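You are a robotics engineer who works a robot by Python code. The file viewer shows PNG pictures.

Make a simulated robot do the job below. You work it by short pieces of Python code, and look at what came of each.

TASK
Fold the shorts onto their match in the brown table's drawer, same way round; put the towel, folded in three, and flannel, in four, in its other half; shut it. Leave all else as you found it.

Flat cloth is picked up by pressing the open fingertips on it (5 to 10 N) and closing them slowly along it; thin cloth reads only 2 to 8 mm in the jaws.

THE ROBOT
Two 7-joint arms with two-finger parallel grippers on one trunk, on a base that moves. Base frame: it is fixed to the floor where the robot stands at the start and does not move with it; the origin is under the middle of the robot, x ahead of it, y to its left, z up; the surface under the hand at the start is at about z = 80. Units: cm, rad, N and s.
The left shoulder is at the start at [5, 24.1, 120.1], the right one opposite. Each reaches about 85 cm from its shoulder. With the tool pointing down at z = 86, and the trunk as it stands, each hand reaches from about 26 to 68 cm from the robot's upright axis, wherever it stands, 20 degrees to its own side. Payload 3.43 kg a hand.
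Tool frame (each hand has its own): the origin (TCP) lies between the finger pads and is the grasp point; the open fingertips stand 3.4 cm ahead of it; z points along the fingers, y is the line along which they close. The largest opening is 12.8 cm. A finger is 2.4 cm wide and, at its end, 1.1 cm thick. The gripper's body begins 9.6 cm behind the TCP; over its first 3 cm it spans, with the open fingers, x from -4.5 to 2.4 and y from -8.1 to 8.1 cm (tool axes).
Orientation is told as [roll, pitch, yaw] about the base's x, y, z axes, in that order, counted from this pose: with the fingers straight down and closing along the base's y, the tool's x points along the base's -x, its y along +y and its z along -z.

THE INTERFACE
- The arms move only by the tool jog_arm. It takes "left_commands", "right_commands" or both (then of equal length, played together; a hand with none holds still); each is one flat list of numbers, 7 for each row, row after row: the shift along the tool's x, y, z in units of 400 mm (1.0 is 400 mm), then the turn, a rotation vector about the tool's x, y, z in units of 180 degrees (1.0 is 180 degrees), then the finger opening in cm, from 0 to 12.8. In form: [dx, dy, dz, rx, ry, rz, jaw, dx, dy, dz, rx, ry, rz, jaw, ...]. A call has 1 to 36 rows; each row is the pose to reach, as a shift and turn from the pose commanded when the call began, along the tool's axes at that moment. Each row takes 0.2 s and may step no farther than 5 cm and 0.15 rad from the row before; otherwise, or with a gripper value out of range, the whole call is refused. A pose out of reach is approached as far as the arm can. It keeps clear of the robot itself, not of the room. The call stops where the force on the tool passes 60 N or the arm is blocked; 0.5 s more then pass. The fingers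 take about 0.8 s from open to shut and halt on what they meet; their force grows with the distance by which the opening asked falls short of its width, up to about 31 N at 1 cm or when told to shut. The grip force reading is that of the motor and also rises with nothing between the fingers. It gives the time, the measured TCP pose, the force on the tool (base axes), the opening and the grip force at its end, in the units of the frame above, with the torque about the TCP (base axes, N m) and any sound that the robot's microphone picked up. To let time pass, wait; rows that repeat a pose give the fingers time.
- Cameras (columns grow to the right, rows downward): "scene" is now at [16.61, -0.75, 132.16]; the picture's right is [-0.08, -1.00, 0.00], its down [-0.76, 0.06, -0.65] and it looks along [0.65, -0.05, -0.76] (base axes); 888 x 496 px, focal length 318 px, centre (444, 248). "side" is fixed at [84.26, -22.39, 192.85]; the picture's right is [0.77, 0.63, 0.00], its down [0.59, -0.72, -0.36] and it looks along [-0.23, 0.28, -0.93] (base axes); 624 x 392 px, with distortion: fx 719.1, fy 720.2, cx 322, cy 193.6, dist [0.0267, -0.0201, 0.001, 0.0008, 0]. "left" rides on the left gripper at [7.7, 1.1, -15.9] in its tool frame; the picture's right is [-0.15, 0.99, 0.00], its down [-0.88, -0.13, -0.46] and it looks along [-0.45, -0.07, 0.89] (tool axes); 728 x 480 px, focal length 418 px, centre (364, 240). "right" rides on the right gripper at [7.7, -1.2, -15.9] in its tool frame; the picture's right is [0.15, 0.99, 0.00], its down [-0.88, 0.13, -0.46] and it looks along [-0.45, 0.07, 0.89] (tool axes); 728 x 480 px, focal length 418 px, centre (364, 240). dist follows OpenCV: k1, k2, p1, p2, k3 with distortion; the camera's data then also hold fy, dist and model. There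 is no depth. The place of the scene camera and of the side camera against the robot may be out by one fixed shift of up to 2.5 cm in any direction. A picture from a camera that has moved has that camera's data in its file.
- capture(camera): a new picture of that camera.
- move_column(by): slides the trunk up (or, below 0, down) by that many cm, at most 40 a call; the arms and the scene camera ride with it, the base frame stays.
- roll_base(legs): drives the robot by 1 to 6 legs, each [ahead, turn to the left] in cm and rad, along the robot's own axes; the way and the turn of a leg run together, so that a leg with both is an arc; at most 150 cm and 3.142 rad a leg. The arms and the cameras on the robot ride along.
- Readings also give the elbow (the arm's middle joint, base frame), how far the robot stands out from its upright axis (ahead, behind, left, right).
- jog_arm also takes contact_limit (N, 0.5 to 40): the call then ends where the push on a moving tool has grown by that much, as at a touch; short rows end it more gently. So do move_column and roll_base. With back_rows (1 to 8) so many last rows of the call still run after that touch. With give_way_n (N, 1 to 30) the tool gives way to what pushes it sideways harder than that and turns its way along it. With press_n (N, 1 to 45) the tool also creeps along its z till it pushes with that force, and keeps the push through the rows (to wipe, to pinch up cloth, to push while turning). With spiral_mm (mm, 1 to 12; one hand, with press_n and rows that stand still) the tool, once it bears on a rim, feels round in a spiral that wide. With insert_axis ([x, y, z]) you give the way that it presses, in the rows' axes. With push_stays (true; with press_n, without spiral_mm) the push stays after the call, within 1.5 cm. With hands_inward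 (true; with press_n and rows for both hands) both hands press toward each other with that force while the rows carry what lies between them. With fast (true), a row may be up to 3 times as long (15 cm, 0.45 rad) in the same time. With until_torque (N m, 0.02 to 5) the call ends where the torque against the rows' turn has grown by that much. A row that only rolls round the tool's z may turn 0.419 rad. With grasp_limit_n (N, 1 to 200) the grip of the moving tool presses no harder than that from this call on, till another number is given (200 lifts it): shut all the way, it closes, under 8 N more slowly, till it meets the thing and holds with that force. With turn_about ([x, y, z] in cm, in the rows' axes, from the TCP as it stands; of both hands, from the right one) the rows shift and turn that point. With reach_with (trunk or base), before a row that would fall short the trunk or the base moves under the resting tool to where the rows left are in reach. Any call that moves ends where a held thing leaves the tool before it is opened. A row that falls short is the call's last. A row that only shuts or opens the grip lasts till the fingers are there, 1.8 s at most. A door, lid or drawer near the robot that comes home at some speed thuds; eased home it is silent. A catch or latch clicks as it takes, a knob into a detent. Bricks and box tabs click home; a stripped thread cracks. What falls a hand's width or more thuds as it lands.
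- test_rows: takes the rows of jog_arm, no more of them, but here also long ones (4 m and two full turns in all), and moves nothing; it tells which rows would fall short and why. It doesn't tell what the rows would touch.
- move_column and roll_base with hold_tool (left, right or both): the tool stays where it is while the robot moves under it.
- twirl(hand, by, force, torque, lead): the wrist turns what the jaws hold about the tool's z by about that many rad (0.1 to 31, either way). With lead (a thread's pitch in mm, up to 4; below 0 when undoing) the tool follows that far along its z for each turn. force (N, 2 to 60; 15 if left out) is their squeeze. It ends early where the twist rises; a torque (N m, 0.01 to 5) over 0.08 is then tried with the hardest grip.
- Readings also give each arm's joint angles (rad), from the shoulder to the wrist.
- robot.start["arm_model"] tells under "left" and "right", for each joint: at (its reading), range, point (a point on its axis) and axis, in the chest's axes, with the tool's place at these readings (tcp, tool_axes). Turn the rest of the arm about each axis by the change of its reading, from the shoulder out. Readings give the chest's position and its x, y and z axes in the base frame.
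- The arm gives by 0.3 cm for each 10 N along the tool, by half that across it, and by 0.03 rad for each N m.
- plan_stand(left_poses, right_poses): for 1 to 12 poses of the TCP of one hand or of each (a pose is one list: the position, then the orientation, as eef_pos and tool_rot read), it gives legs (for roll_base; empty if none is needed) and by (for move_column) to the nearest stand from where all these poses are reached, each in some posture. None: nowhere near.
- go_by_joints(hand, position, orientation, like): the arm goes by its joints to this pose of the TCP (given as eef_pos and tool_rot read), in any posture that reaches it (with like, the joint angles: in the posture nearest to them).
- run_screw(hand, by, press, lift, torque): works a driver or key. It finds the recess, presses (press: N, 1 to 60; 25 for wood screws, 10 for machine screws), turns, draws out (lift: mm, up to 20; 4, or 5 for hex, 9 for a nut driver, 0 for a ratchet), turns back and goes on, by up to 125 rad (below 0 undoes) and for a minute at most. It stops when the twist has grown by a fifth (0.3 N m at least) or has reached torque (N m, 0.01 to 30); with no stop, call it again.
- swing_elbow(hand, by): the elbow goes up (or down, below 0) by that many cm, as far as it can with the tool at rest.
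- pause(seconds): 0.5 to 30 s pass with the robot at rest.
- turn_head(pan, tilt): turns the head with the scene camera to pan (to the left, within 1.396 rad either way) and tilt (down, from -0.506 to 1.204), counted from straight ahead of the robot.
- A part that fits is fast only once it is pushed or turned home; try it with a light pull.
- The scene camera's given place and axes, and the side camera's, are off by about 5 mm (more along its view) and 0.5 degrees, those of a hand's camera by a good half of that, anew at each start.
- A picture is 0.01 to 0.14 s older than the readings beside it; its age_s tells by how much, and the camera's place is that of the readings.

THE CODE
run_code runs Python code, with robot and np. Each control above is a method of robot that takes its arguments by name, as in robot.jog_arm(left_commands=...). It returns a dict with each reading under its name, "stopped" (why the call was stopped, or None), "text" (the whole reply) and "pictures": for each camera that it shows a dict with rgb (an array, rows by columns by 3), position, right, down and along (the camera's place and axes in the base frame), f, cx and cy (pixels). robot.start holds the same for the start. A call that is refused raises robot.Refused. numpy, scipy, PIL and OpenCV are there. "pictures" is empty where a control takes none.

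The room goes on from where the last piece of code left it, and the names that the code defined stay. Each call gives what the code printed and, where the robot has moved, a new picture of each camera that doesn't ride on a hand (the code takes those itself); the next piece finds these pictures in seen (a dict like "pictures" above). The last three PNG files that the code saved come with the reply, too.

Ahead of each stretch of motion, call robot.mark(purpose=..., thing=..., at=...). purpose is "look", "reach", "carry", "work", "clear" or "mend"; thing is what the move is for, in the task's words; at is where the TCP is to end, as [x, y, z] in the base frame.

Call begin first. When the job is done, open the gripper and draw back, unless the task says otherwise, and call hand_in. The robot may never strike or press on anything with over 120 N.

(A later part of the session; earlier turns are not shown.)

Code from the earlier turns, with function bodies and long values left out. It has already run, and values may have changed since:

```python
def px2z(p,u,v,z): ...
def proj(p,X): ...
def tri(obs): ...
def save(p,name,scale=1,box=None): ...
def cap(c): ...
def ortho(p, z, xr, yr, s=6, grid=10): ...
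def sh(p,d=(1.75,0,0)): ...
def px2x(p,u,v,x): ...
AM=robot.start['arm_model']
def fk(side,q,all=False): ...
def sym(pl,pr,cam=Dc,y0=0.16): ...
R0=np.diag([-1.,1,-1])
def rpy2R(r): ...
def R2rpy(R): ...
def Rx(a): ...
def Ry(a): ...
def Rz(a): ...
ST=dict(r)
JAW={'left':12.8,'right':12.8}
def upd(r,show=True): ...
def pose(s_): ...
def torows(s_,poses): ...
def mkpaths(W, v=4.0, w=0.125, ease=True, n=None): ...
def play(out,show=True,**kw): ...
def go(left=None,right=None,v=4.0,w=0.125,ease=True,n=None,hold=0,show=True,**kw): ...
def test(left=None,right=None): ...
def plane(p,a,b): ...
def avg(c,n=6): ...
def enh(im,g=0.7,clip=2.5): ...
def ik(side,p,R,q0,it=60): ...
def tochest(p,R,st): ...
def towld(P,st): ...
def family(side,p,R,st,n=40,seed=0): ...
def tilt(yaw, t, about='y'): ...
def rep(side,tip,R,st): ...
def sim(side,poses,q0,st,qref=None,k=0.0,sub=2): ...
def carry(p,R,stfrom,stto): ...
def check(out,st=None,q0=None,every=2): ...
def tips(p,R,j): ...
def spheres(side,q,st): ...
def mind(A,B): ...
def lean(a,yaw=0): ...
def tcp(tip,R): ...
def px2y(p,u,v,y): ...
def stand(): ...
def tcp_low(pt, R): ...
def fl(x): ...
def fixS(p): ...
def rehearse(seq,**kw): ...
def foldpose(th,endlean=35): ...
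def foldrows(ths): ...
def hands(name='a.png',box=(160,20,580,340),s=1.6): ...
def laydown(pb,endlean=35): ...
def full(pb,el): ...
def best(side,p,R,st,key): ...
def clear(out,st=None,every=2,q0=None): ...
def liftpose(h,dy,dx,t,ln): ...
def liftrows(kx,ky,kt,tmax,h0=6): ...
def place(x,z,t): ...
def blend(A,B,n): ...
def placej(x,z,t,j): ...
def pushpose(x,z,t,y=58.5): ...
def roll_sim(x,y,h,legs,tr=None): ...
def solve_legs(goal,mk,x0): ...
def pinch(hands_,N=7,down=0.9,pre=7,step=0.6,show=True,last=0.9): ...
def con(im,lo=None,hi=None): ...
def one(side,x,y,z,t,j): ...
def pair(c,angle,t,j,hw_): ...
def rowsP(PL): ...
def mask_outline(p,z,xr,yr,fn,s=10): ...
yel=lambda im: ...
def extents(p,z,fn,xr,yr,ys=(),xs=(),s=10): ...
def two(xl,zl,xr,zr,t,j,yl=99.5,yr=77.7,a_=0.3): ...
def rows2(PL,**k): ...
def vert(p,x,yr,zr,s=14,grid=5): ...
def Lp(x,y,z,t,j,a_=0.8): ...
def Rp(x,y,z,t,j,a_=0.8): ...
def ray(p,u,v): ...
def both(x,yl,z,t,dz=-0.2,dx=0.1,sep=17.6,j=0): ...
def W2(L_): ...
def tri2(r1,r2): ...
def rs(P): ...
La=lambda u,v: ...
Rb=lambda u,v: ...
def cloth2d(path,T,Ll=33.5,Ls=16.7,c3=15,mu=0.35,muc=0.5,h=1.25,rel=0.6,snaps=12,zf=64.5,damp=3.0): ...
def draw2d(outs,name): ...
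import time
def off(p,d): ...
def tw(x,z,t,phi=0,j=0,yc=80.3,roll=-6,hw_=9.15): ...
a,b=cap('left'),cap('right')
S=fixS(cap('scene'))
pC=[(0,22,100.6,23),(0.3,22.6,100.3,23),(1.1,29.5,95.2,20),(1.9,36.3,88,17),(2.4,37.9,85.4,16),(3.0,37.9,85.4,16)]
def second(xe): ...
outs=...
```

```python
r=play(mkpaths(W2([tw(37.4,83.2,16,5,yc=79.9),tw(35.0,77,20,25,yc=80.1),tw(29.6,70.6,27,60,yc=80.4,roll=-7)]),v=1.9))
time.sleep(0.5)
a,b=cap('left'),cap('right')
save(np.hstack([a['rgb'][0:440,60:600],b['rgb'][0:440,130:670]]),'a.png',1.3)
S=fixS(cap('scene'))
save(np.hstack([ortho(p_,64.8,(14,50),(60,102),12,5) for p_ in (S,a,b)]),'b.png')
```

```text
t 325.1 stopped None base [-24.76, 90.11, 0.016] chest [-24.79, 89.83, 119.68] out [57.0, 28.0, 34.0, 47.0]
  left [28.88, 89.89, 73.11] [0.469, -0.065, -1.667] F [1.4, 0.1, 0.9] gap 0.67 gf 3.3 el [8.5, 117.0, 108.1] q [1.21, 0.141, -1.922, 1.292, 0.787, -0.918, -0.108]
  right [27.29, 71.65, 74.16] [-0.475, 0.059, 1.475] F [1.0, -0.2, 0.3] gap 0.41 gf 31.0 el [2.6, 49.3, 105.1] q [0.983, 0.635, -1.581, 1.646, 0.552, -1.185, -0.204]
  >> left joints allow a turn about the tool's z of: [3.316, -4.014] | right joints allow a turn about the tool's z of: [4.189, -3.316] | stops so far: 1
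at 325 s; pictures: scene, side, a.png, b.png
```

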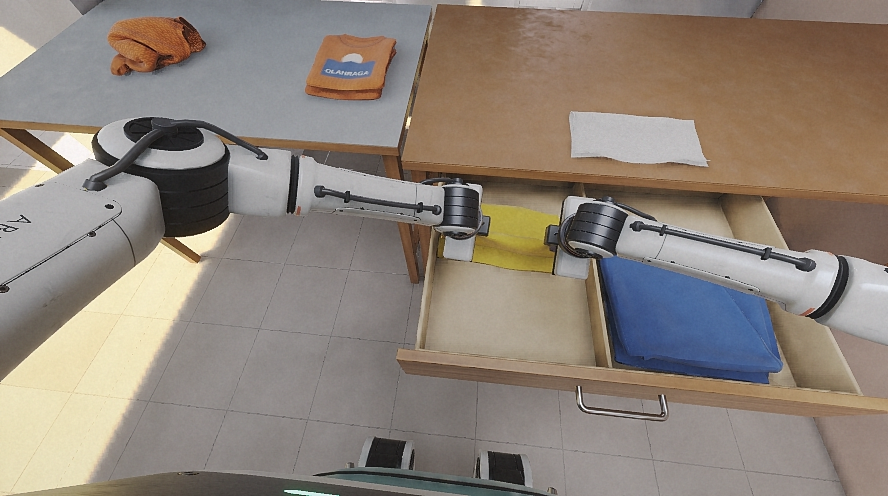

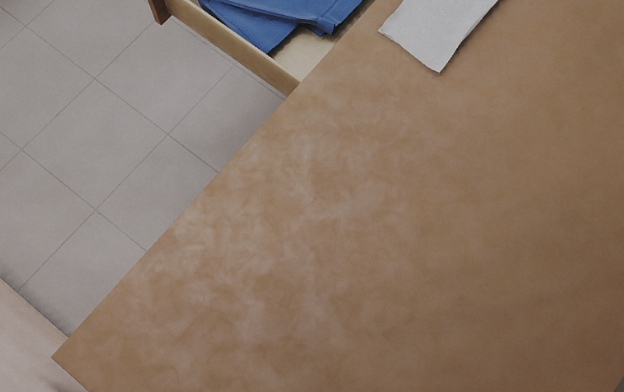

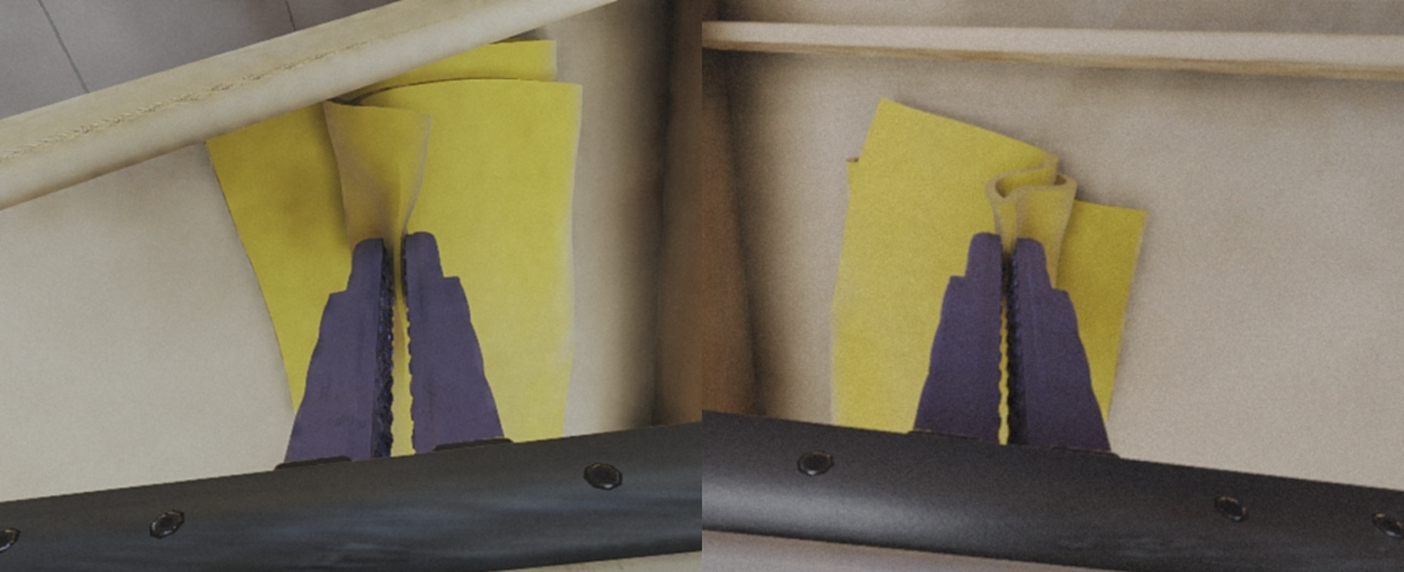

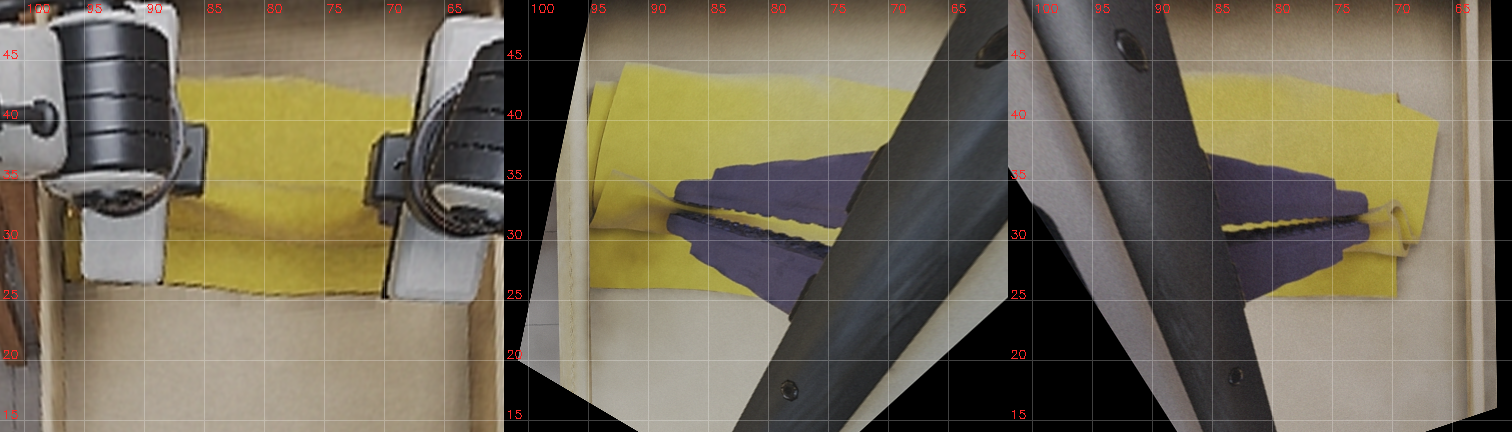

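```python
r=play(mkpaths(W2([tw(28.0,68.3,30,80,yc=80.5,roll=-7),tw(26.7,66.7,32,90,yc=80.6,roll=-7)]),v=1.6))
a,b=cap('left'),cap('right')
save(np.hstack([a['rgb'][0:440,60:600],b['rgb'][0:440,130:670]]),'a.png',1.3)
S=fixS(avg('scene',3))
save(np.hstack([ortho(p_,65.2,(14,50),(60,102),12,5) for p_ in (S,a,b)]),'b.png')
sd=sh(avg('side',3))
save(np.hstack([ortho(p_,80.3,(38,68),(36,76),16,5) for p_ in (S,sd)]),'c.png')
```

```text
t 326.7 stopped None base [-24.75, 90.11, 0.016] chest [-24.83, 89.84, 119.63] out [54.0, 28.0, 33.0, 48.0]
  left [25.9, 89.87, 69.65] [0.569, -0.002, -1.679] F [1.2, -0.5, 3.9] gap 0.7 gf 4.7 el [7.5, 116.0, 105.6] q [1.127, 0.11, -2.007, 1.332, 0.524, -0.981, 0.103]
  right [23.99, 71.77, 69.76] [-0.564, -0.002, 1.466] F [0.9, -0.3, 4.2] gap 0.41 gf 31.2 el [-0.3, 48.4, 102.3] q [0.833, 0.668, -1.609, 1.684, 0.283, -1.089, -0.016]
  >> left joints allow a turn about the tool's z of: [3.491, -3.84] | right joints allow a turn about the tool's z of: [4.189, -3.665] | stops so far: 1
at 327 s; pictures: scene, side, a.png, b.png, c.png
```

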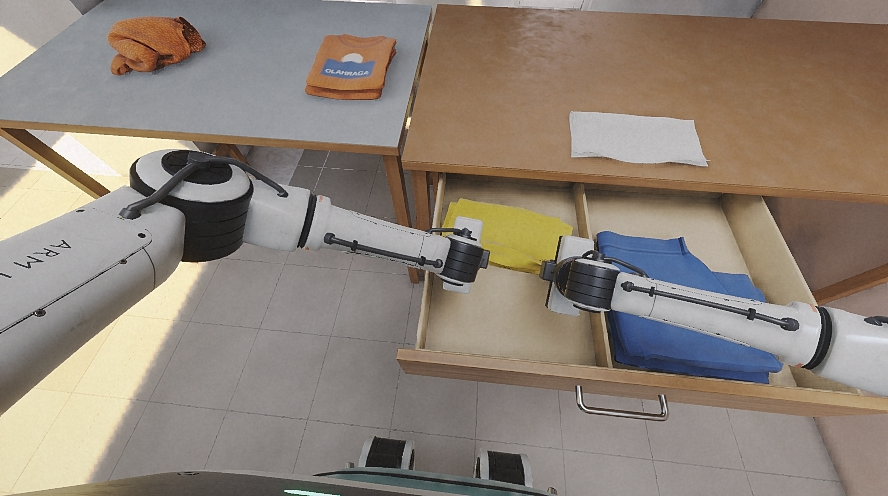

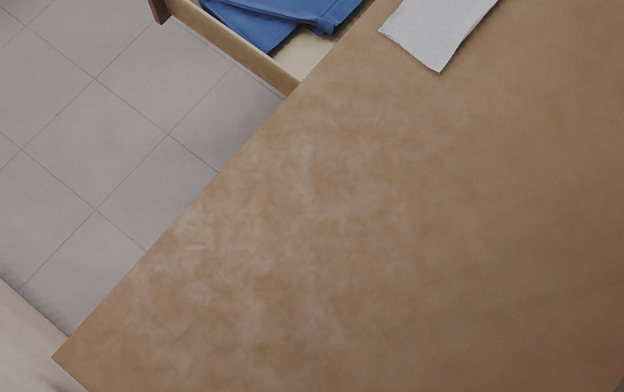

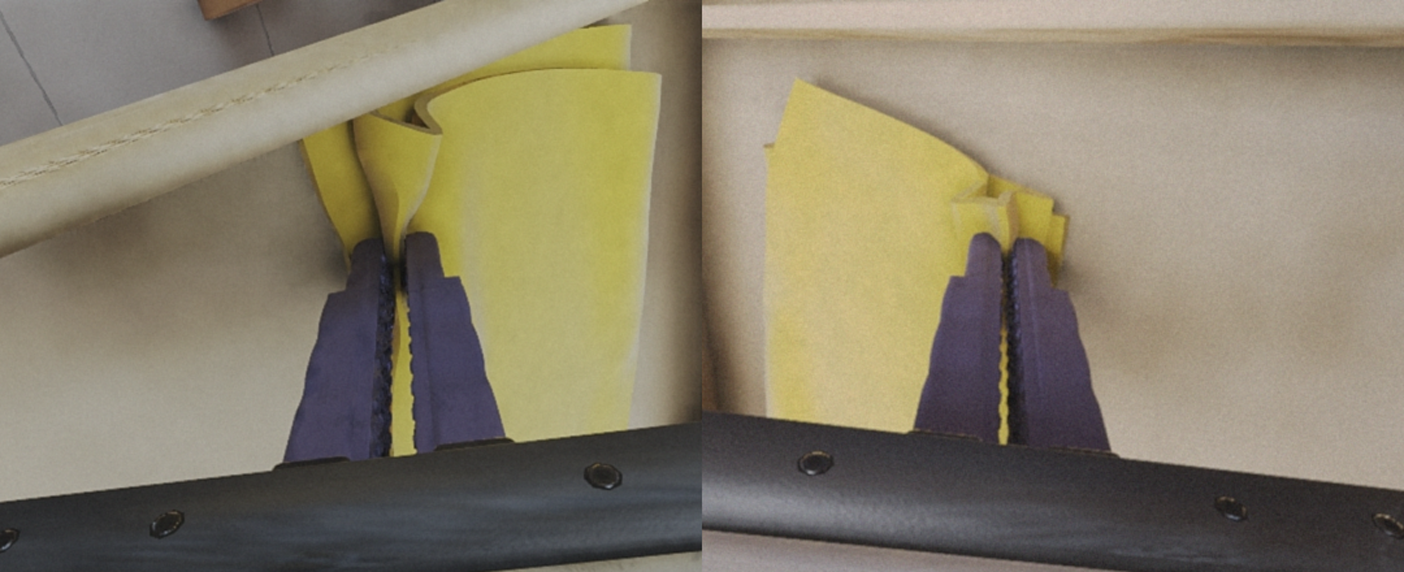

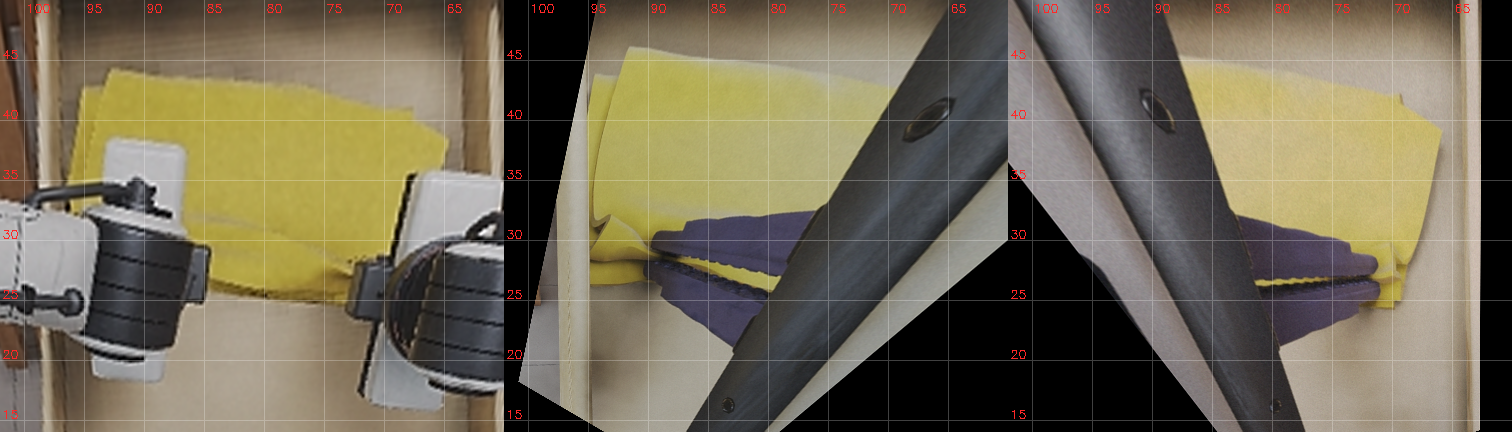

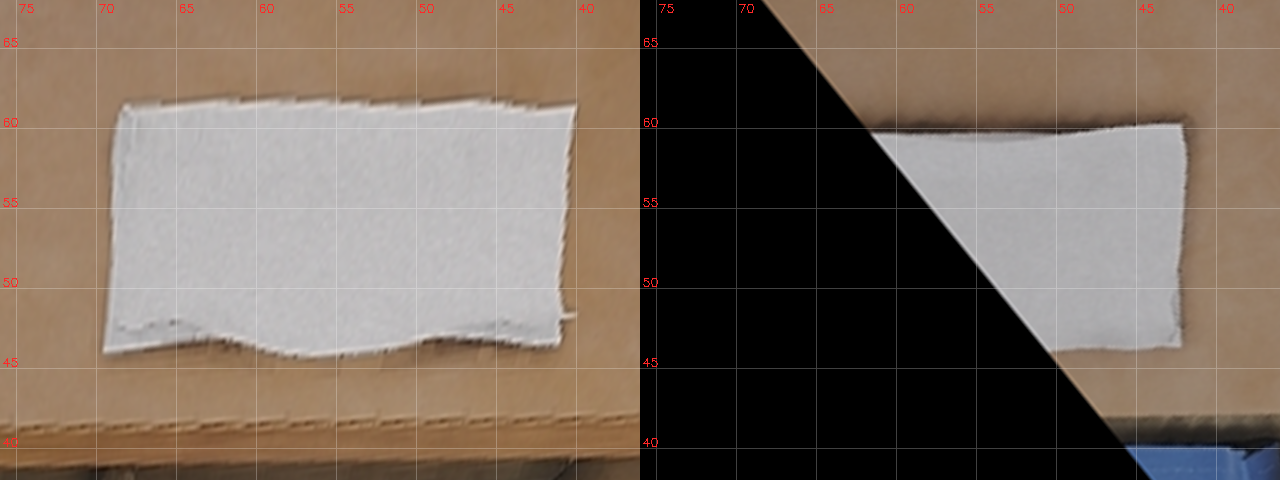

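```python
def Rf(x,y,z,t,j,lean=0,yaw=0):
    # closing along y, camera on the far side; t: fingers point +x; lean>0: fingers point +y
    R_=Rz(yaw)@Rx(lean)@Ry(-t)@Rz(180)@R0; return (tcp([x,y,z],R_),R_,j)
rel=W2([tw(26.6,67.3,32,90,2.0,yc=80.6,roll=-7),tw(26.0,67.7,30,90,2.0,yc=80.6,roll=-7),tw(25.0,68.3,28,90,2.2,yc=80.6,roll=-7),tw(24.0,70.0,26,90,2.4,yc=80.6,roll=-7)])
sv=(dict(ST),dict(JAW))
Wn={'left':rel['left'][-1:]+[Lp(22,92,77,24,3,-4),Lp(18,102,86,24,3,0),Lp(13,113,92,24,3,0)],
    'right':rel['right'][-1:]+[Rp(24.5,70.5,77,22,3,4),Rf(32,63,86.5,12,5,yaw=-45),Rf(41,55.6,88.5,15,6)]}
print(Rf(41,55.6,88.5,15,6)[1])
o=mkpaths(Wn,v=3.8)
k0=[i for i,(p_,R_,j_) in enumerate(o['left']) if (p_+3.4*R_[:,2])[2]>71][0]
o={k:rel[k]+o[k][k0:] for k in o}
print(len(o['left']),test(o['left'],o['right'])); q=clear(o,every=3)
st3=(-12.8,90.0,0.9,119.7)
check({'right':[Rf(53,55.6,z,15,6) for z in (88.5,84,80.5,88,97)]},st3,{'right':q['right']},1)
```

```text
[[ 0.97 -0.    0.26]
 [-0.   -1.    0.  ]
 [ 0.26 -0.   -0.97]]
20 every row is in reach
0 L [25.81 89.91 70.18] el [  7.59 116.23 105.96] e0.0 | R [23.81 71.72 70.18] el [ -0.31  48.29 102.54] e0.0 gap 7.3 wall 42.3
3 L [23.52 89.85 73.06] el [  8.44 117.25 108.08] e0.0 | R [21.51 71.66 73.06] el [ -0.16  46.85 104.34] e0.0 gap 7.3 wall 40.9
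6 L [19.77 93.45 82.13] el [  8.99 122.49 113.27] e0.0 | R [24.32 69.56 82.38] el [  1.07  44.24 110.73] e0.0 gap 13.9 wall 38.2
9 L [18.03 97.99 86.37] el [  7.69 127.2  116.01] e0.0 | R [28.16 66.38 87.52] el [  3.34  45.39 114.25] e0.0 gap 21.2 wall 39.4
12 L [ 16.24 102.88  89.7 ] el [  5.03 132.08 118.25] e0.0 | R [32.21 62.88 90.09] el [  5.23  47.26 116.17] e0.0 gap 29.1 wall 41.3
15 L [ 14.   107.91  92.74] el [  0.52 137.16 120.11] e0.0 | R [36.2  59.28 91.32] el [  4.75  46.54 116.76] e0.0 gap 36.2 wall 40.5
18 L [ 11.82 112.57  94.93] el [ -5.41 141.31 120.9 ] e0.0 | R [39.79 55.91 91.78] el [  5.14  47.04 116.72] e0.0 gap 36.2 wall 41.0
19 L [ 11.62 113.    95.11] el [ -5.94 141.58 121.1 ] e0.2 | R [40.12 55.6  91.78] el [  5.24  47.18 116.69] e0.0 gap 36.2 wall 41.2
right 0 [52.12 55.6  91.78] el [ 17.21  47.27 116.73] [ 1.44  0.73 -1.51  1.06  1.41 -1.26 -2.78] 
right 1 [52.12 55.6  87.28] el [ 17.35  47.87 114.81] [ 1.37  0.7  -1.53  1.01  1.39 -1.17 -2.79] 
right 2 [52.12 55.6  83.78] el [ 17.54  48.64 113.24] [ 1.31  0.67 -1.53  0.96  1.39 -1.1  -2.8 ] 
right 3 [52.12 55.6  91.28] el [ 17.22  47.32 116.53] [ 1.44  0.72 -1.51  1.05  1.41 -1.25 -2.78] 
right 4 [ 52.12  55.6  100.28] el [ 17.3   47.16 120.29] [ 1.59  0.73 -1.48  1.07  1.44 -1.42 -2.79]
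at 327 s; pictures: scene, side
```

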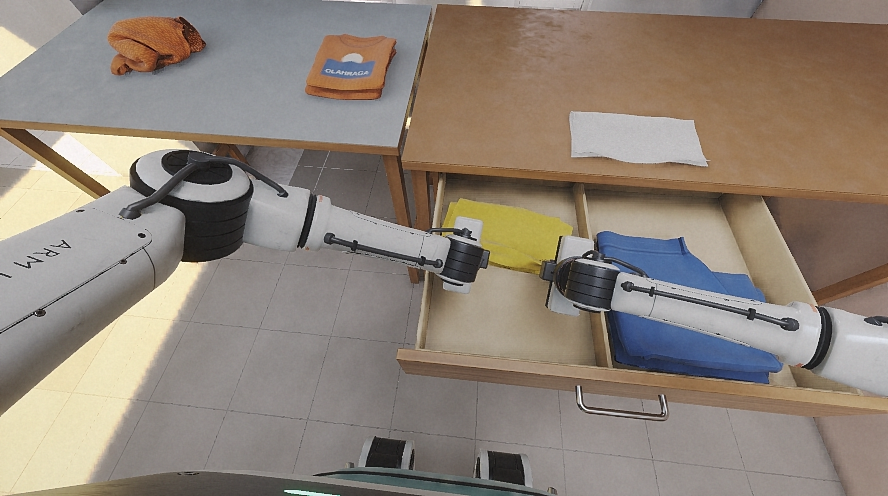

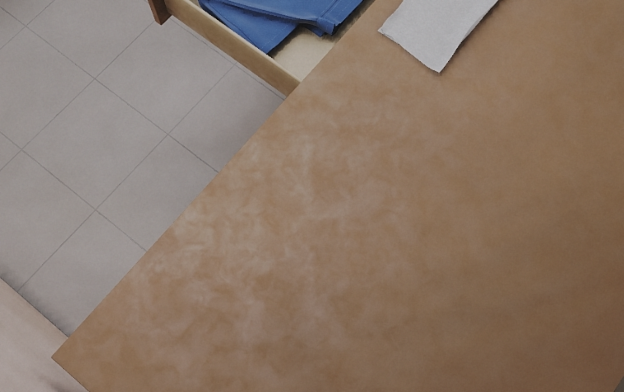

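```python
robot.mark(purpose="clear",thing="towel",at=[23,81,83])
o1={k:o[k][:8] for k in o}
r=play(o1)
a,b=avg('left',2),avg('right',2)
save(np.hstack([a['rgb'][0:440,160:700],b['rgb'][0:440,30:570]]),'a.png',1.3)
S=fixS(avg('scene',3))
save(np.hstack([ortho(p_,66.0,(14,50),(60,102),12,5) for p_ in (S,a,b)]),'b.png')
```

```text
t 329.2 stopped None base [-24.76, 90.11, 0.016] chest [-24.78, 89.83, 119.63] out [54.0, 28.0, 40.0, 52.0]
  left [19.19, 94.82, 83.7] [0.417, 0.009, -1.618] F [0.0, 0.6, -0.1] gap 3.11 gf 0.0 el [8.8, 123.8, 114.2] q [1.408, 0.367, -1.88, 1.927, 0.859, -1.314, 0.106]
  right [25.47, 68.6, 84.11] [-0.278, 0.094, 1.852] F [-0.3, -0.2, -0.2] gap 3.63 gf 0.1 el [1.9, 44.5, 112.1] q [1.225, 0.834, -1.546, 1.833, 1.016, -1.276, -0.77]
  >> left joints allow a turn about the tool's z of: [3.491, -4.014] | right joints allow a turn about the tool's z of: [4.887, -2.443] | stops so far: 1
at 329 s; pictures: scene, side, a.png, b.png
```

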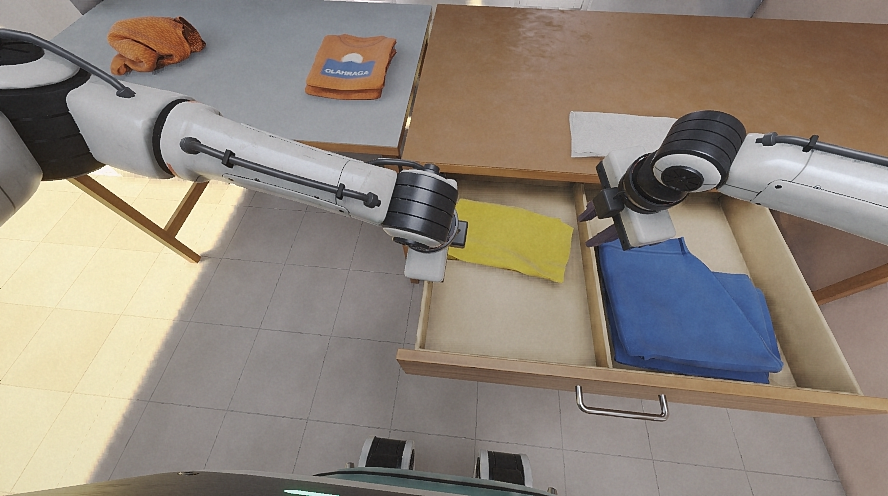

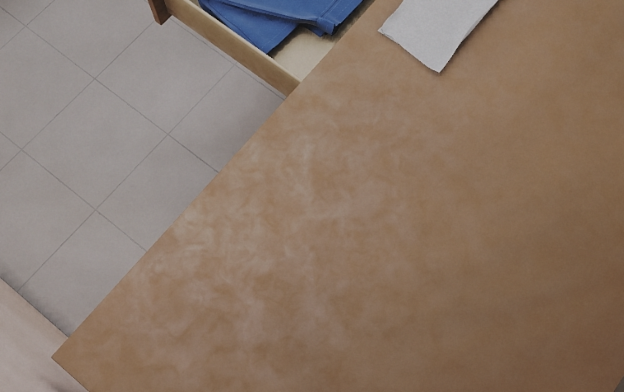

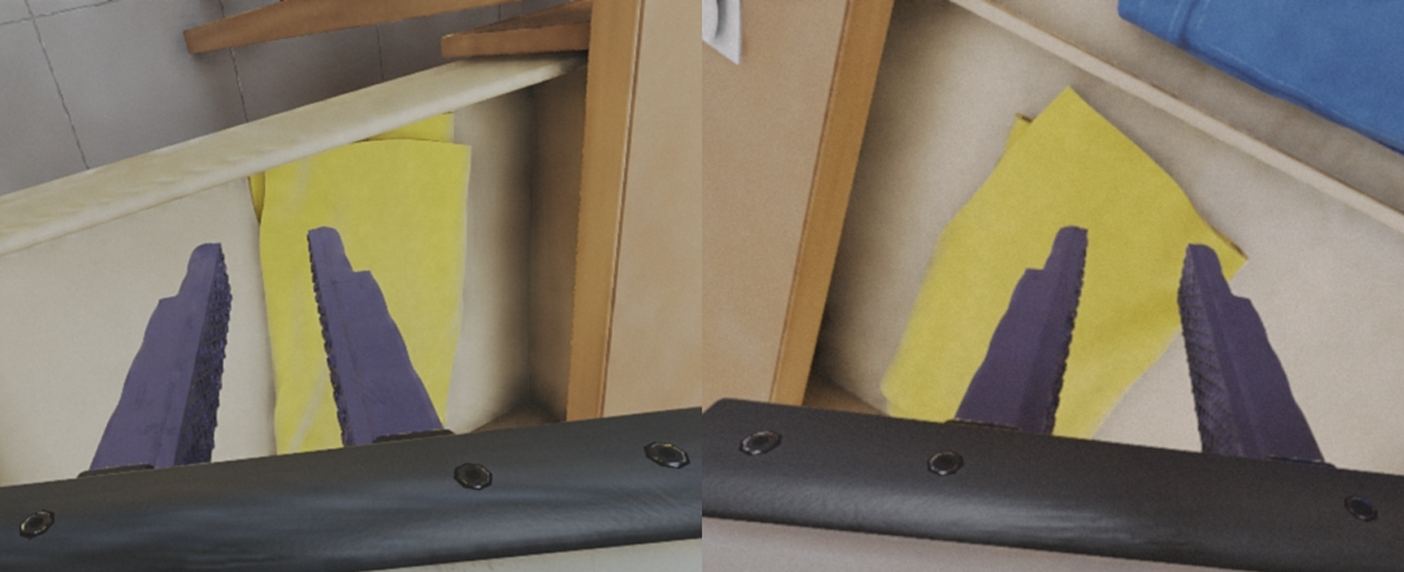

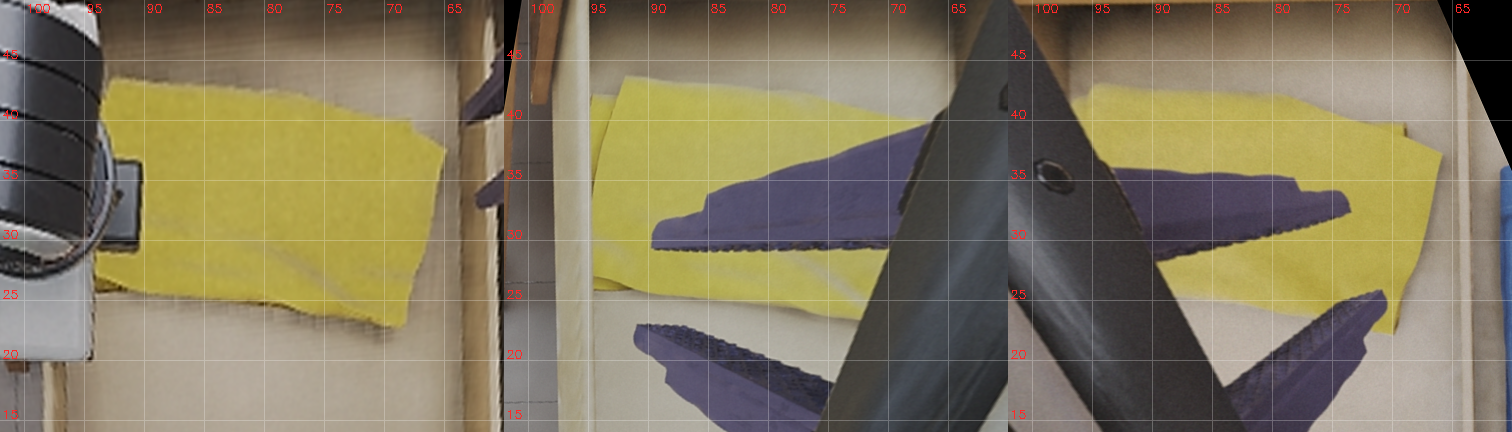

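```python
Wn={'left':[Lp(18.5,101,86,24,3,0),Lp(17,109,91,24,3,0)],
    'right':[Rf(32,63,86.5,12,5,yaw=-45),Rf(41,55.3,88.5,15,6)]}
o=mkpaths(Wn,v=3.8); t_=test(o['left'],o['right']); print(t_)
if 'every' in t_:
    robot.mark(purpose="reach",thing="flannel",at=[52.1,55.5,83.6])
    play(o,False)
    S0=fixS(avg('scene',3))
    r=upd(robot.roll_base(legs=[[11.7,0]]),True)
    b=avg('right',3); S=fixS(avg('scene',3))
    save(b,'a.png',1.5)
    save(np.hstack([ortho(p_,80.35,(38,68),(36,76),16,5) for p_ in (S,b)]),'b.png')
    save(ortho(S0,66.0,(2,50),(22,102),14,5),'c.png')
```

```text
every row is in reach
t 333.7 stopped None base [-13.25, 90.18, 0.018] chest [-13.26, 90.01, 119.77] out [70.0, 28.0, 54.0, 49.0]
  left [27.18, 109.22, 94.05] [0.415, -0.005, -1.567] F [1.1, 0.8, 0.1] gap 3.11 gf 0.0 el [11.0, 138.2, 120.6] q [1.637, 0.929, -1.81, 2.356, 1.045, -1.358, -0.073]
  right [51.66, 55.54, 91.77] [0.005, 0.264, -3.14] F [0.1, -1.1, -0.8] gap 5.85 gf 0.0 el [16.7, 47.3, 116.8] q [1.447, 0.728, -1.517, 1.063, 1.405, -1.255, -2.773]
  >> stops so far: 1
at 334 s; pictures: scene, side, a.png, b.png, c.png
```

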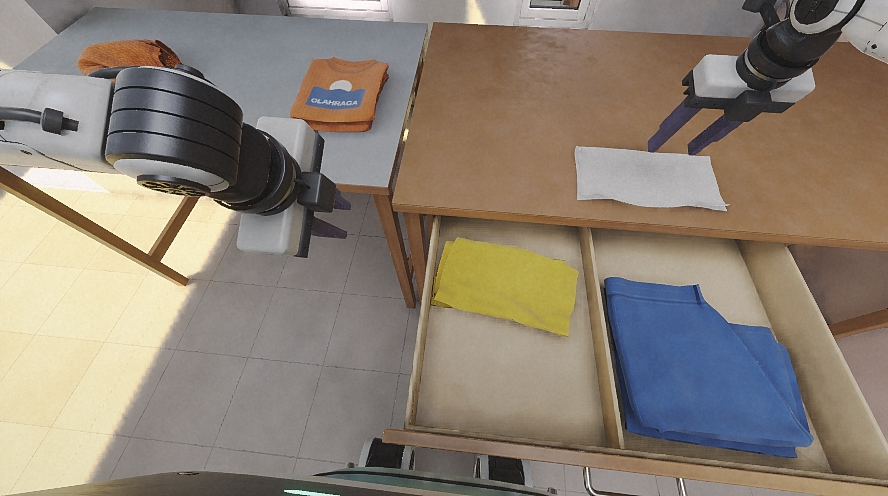

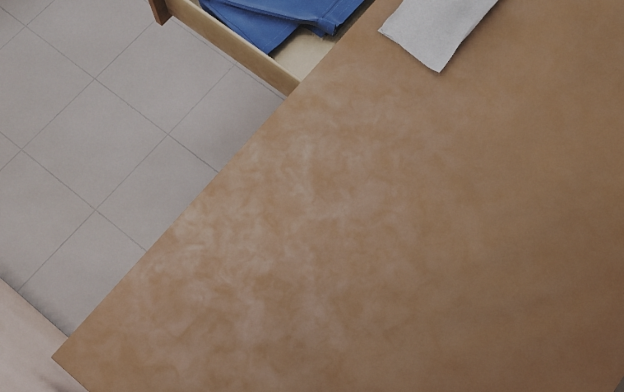

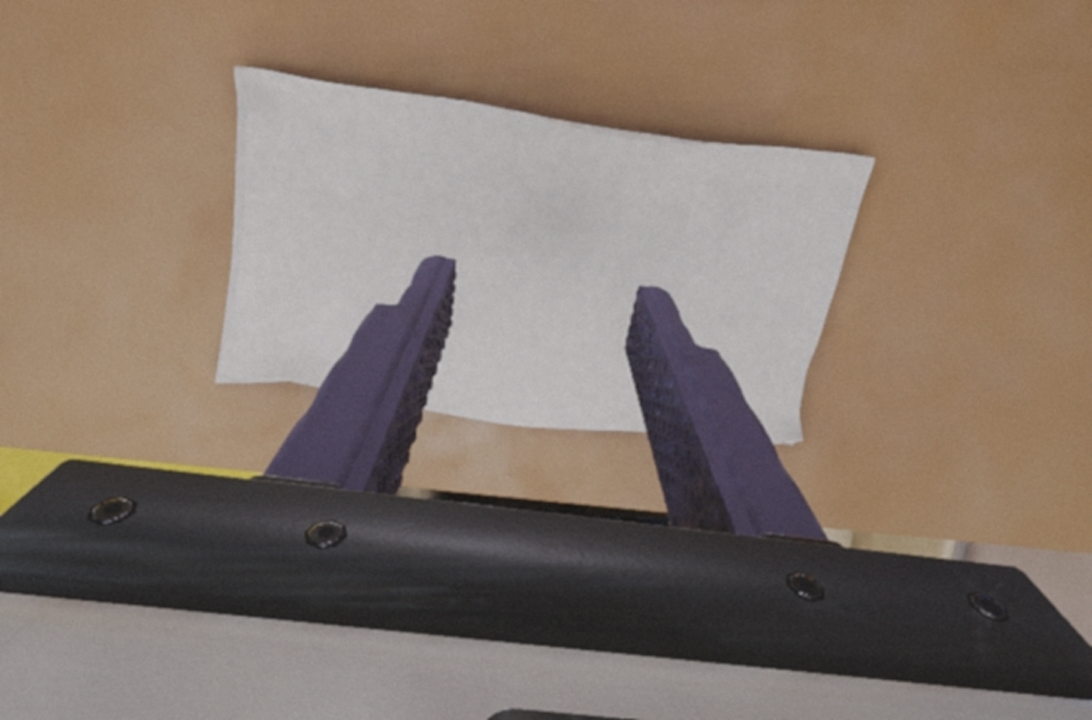

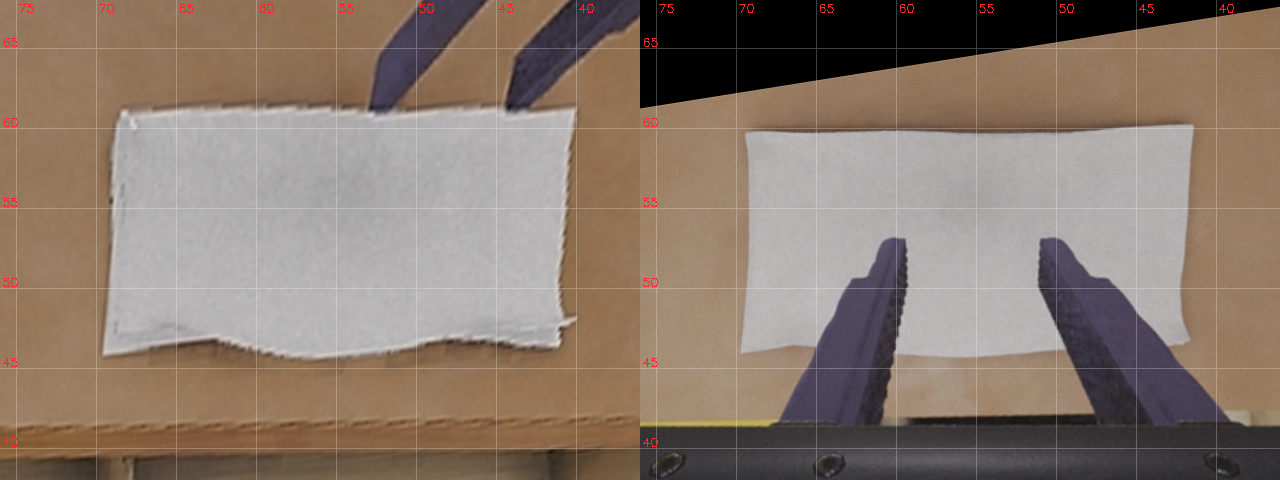

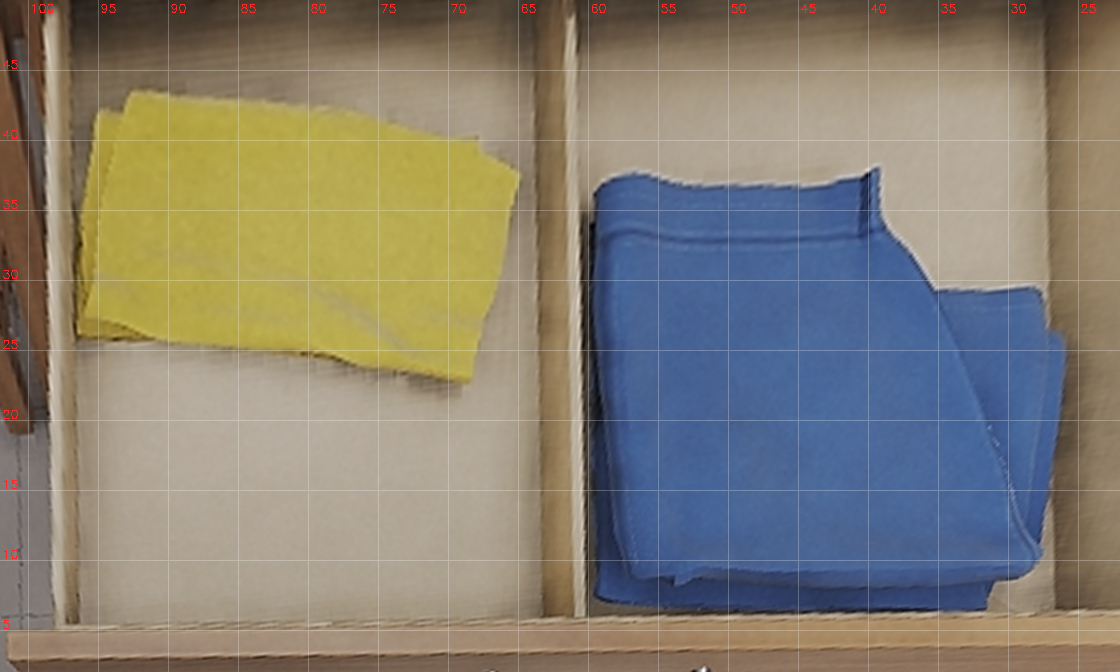

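```python
st4=(-24.8,89.8,1.0,119.7)
up=[Rf(53.3,55.65,z,13,0) for z in (81,88,95)]+[Rf(40,70,95,13,0),Rf(26,88,92,13,0)]
print(test(up))
Q=sim('right',up,ST['right_joint angles'],stand()); print([np.round(q_,2) for q_,e in Q[-1:]],[round(e,1) for q_,e in Q]); print(AM['right']['range'])
A_=[Rf(14.3,92.5,88,13,0),Rf(14.3,93,79,13,0,5),Rf(14.3,86,71.5,13,0,20),Rf(14.3,79.5,67.3,13,0,32),Rf(14.3,76.5,68,13,0,18)]
B_=[Rf(14.3,68,88,13,0),Rf(14.3,70,79,13,0,-5),Rf(14.3,77,71.5,13,0,-17),Rf(14.3,83,67.3,13,0,-27),Rf(14.3,86,68,13,0,-15)]
check({'right':A_},st4,{'right':Q[-1][0]},1); check({'right':B_},st4,{'right':Q[-2][0]},1)
# floor height of the left half, from the towel's bottom corner in two scene pictures
save(np.hstack([ortho(p_,65.5,(18,48),(60,100),14,5) for p_ in (S0,S)]),'a.png')
```

```text
left hand would fall short: row 1, 2, 3, 4, 5 (row 1: the arm would meet the robot's body; short by 24.1 cm and 0.646 rad; another posture of the arm reaches the last pose; with reach_with the robot looks for a place from which the rows are in reach)
[array([ 1.52,  0.34, -1.57,  2.04,  1.3 , -1.61, -1.43])] [np.float64(0.0), np.float64(0.0), np.float64(0.0), np.float64(0.0), np.float64(0.0)]
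[[-1.15192, 2.96706], [-0.40143, 2.56563], [-2.56563, 2.56563], [0.03491, 2.51327], [-2.86234, 2.86234], [-2.00713, 2.00713], [-3.00197, 3.00197]]
right 0 [13.54 92.5  91.31] el [ 11.3   62.65 115.96] [ 1.45  0.18 -1.64  1.9   1.21 -1.56 -1.4 ] 
right 1 [13.54 92.71 82.3 ] el [ 10.04  61.23 110.8 ] [ 1.29  0.23 -1.77  1.85  0.99 -1.35 -1.39] 
right 2 [13.54 84.87 74.61] el [  4.08  49.46 107.52] [ 1.11  0.63 -1.85  1.93  0.73 -0.87 -1.49] 
right 3 [13.54 77.74 70.11] el [ -0.82  43.7  108.16] [ 1.04  0.86 -1.96  1.81  0.79 -0.35 -1.71] 
right 4 [13.54 75.48 71.15] el [  0.35  44.24 109.12] [ 1.1   0.84 -1.95  1.91  0.73 -0.7  -1.64] 
right 0 [13.54 68.   91.31] el [ -2.27  39.98 117.1 ] [ 1.42  1.06 -1.62  2.31  1.18 -1.43 -1.84] 
right 1 [13.54 70.29 82.3 ] el [  1.55  43.94 112.61] [ 1.26  0.86 -1.76  2.18  0.91 -1.4  -1.7 ] 
right 2 [13.54 77.97 74.67] el [  7.1   56.31 106.49] [ 1.12  0.39 -1.85  1.82  0.82 -1.57 -1.55] 
right 3 [13.54 84.5  70.25] el [  6.75  67.53 102.99] [ 1.02  0.02 -1.9   1.38  0.83 -1.65 -1.58] 
right 4 [13.54 86.86 71.2 ] el [  7.1   64.52 103.5 ] [ 1.04  0.12 -1.84  1.53  0.81 -1.53 -1.54]
at 334 s; pictures: scene, side, a.png
```

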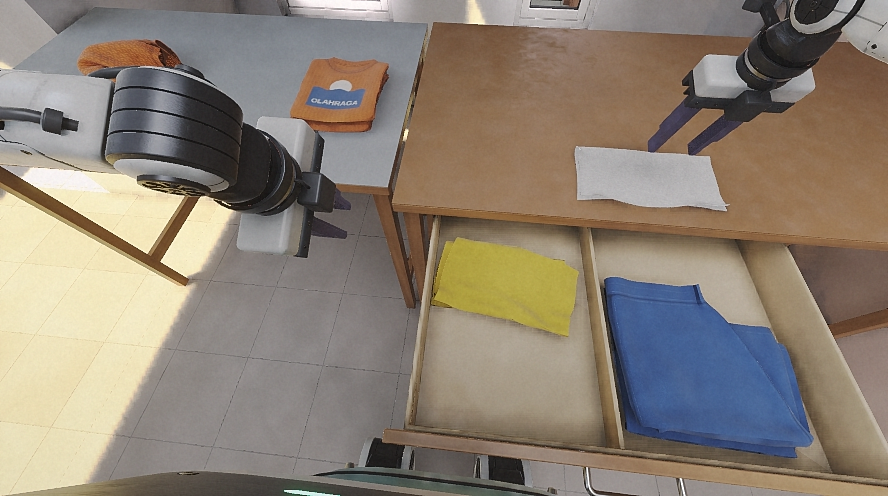

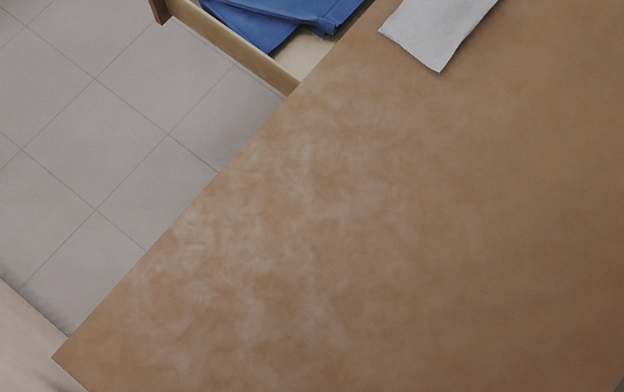

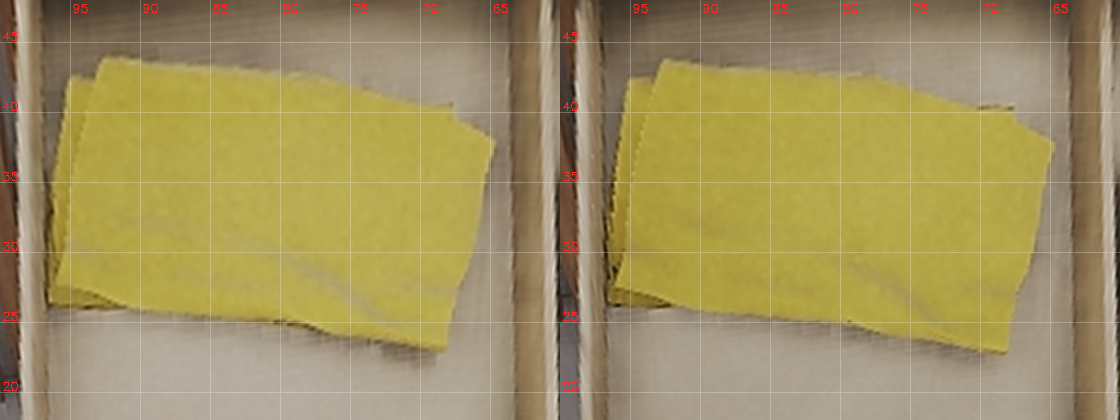

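```python
W=[Rf(53.0,55.65,84.5,13.5,5.6),Rf(53.15,55.65,81.7,13,5.6)]
t_=test(None,W); print(t_)
if 'every' in t_:
    go(right=W,v=3.0,show=False)
    r=pinch(['right'],8,0.9,pre=6)
    b=avg('right',3); S=fixS(avg('scene',2))
    save(b['rgb'][0:380,60:660],'a.png',1.8)
    save(S,'b.png',4,(560,90,790,240))
```

```text
every row is in reach
t 363.3 stopped None base [-13.2, 90.18, 0.018] chest [-13.32, 90.05, 119.77] out [71.0, 28.0, 54.0, 46.0]
  left [27.14, 109.25, 94.09] [0.417, -0.005, -1.567] F [1.1, 0.7, -0.2] gap 3.11 gf 0.1 el [11.1, 138.2, 120.6] q [1.637, 0.929, -1.81, 2.356, 1.045, -1.358, -0.073]
  right [52.7, 55.71, 83.75] [-0.003, 0.234, -3.14] F [-0.4, -2.3, 7.9] gap 1.04 gf 28.6 el [18.3, 50.7, 112.8] q [1.302, 0.593, -1.485, 0.81, 1.4, -1.143, -2.892]
  >> right joints allow a turn about the tool's z of: [5.934, 0.0] | stops so far: 1
at 363 s; pictures: scene, side, a.png, b.png
```

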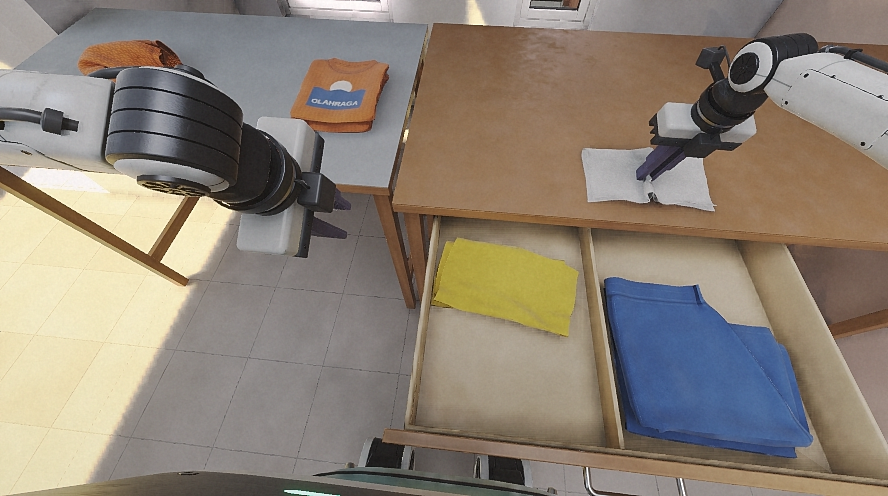

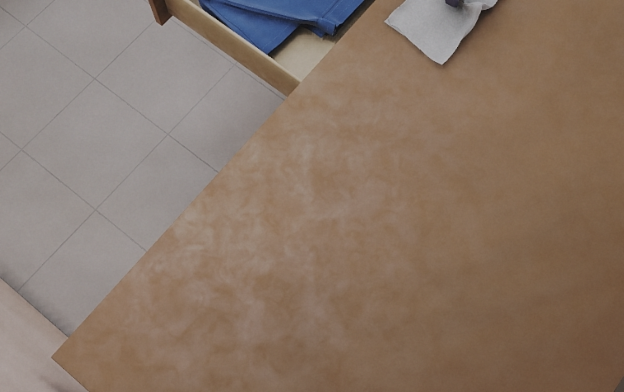

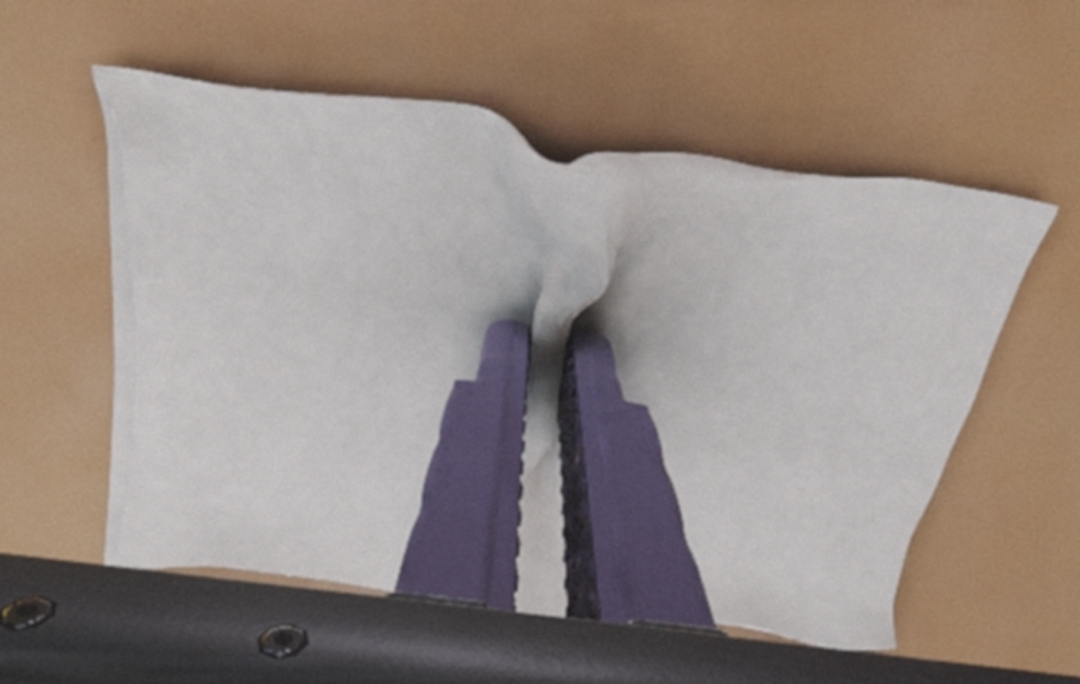

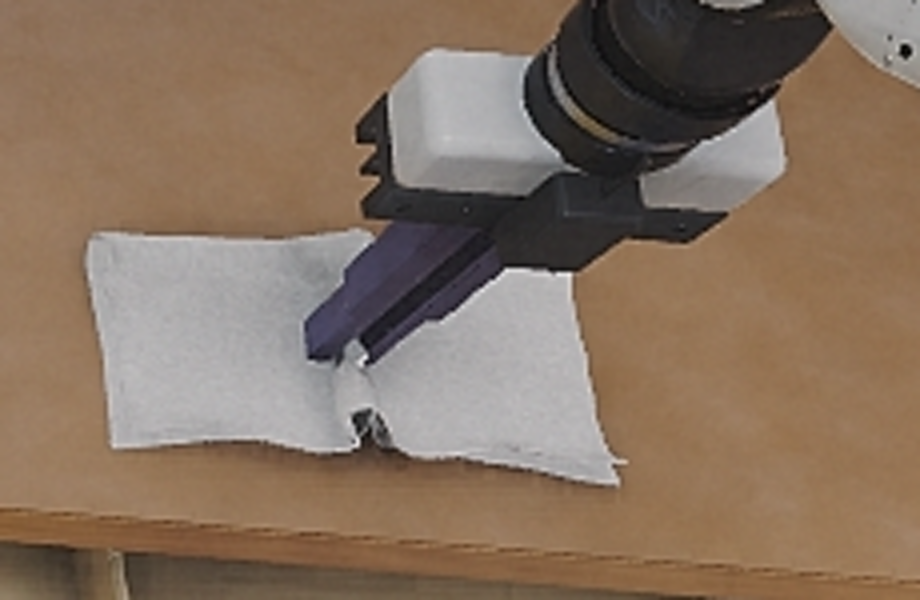

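```python
W=[Rf(53.2,55.8,88,13,0),Rf(52.3,56.6,94.5,13,0),Rf(42,68,95.5,13,0),Rf(26,86,92,13,0)]
t_=test(None,W); print(t_)
if 'every' in t_:
    robot.mark(purpose="carry",thing="flannel",at=[13.5,77.7,70.5])
    o=mkpaths({'right':W},v=3.0)
    q=clear(o,every=4)
    r=play(o)
    time.sleep(1.5)
    b=cap('right'); S=fixS(cap('scene')); a=cap('left')
    save(b['rgb'][0:380,160:560],'a.png',2.2)
    save(a,'b.png',1.5)
```

```text
every row is in reach
0 L  el [ 10.92 138.28 120.63] e0.0 | R [52.69 55.71 84.94] el [ 18.17  50.36 113.42] e0.0 gap 36.2 wall 44.4
4 L  el [ 10.92 138.28 120.63] e0.0 | R [51.81 56.34 97.15] el [ 17.58  48.27 118.8 ] e0.0 gap 36.2 wall 42.3
8 L  el [ 10.92 138.28 120.63] e0.0 | R [45.04 63.73 98.72] el [ 15.71  45.83 119.3 ] e0.0 gap 33.8 wall 39.8
12 L  el [ 10.92 138.28 120.63] e0.0 | R [36.67 73.11 98.51] el [ 16.66  46.99 119.22] e0.0 gap 22.6 wall 41.0
16 L  el [ 10.92 138.28 120.63] e0.0 | R [28.87 81.88 96.68] el [ 19.84  52.09 118.3 ] e0.0 gap 12.7 wall 46.1
19 L  el [ 10.92 138.28 120.63] e0.0 | R [25.24 86.   95.31] el [ 21.42  55.99 117.42] e0.0 gap 8.2 wall 50.0
t 367.8 stopped None base [-13.2, 90.18, 0.018] chest [-13.24, 90.0, 119.56] out [45.0, 28.0, 54.0, 40.0]
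  left [27.2, 109.21, 94.07] [0.415, -0.003, -1.567] F [0.3, 1.1, 0.0] gap 3.11 gf 0.1 el [11.1, 138.2, 120.5] q [1.642, 0.93, -1.808, 2.356, 1.054, -1.361, -0.075]
  right [25.27, 86.02, 94.94] [0.005, 0.216, -3.14] F [1.0, 0.7, -1.0] gap 1.04 gf 28.4 el [21.5, 56.1, 117.0] q [1.48, 0.405, -1.536, 2.072, 1.281, -1.637, -1.473]
  >> right joints allow a turn about the tool's z of: [4.538, -1.571] | stops so far: 1
at 369 s; pictures: scene, side, a.png, b.png
```

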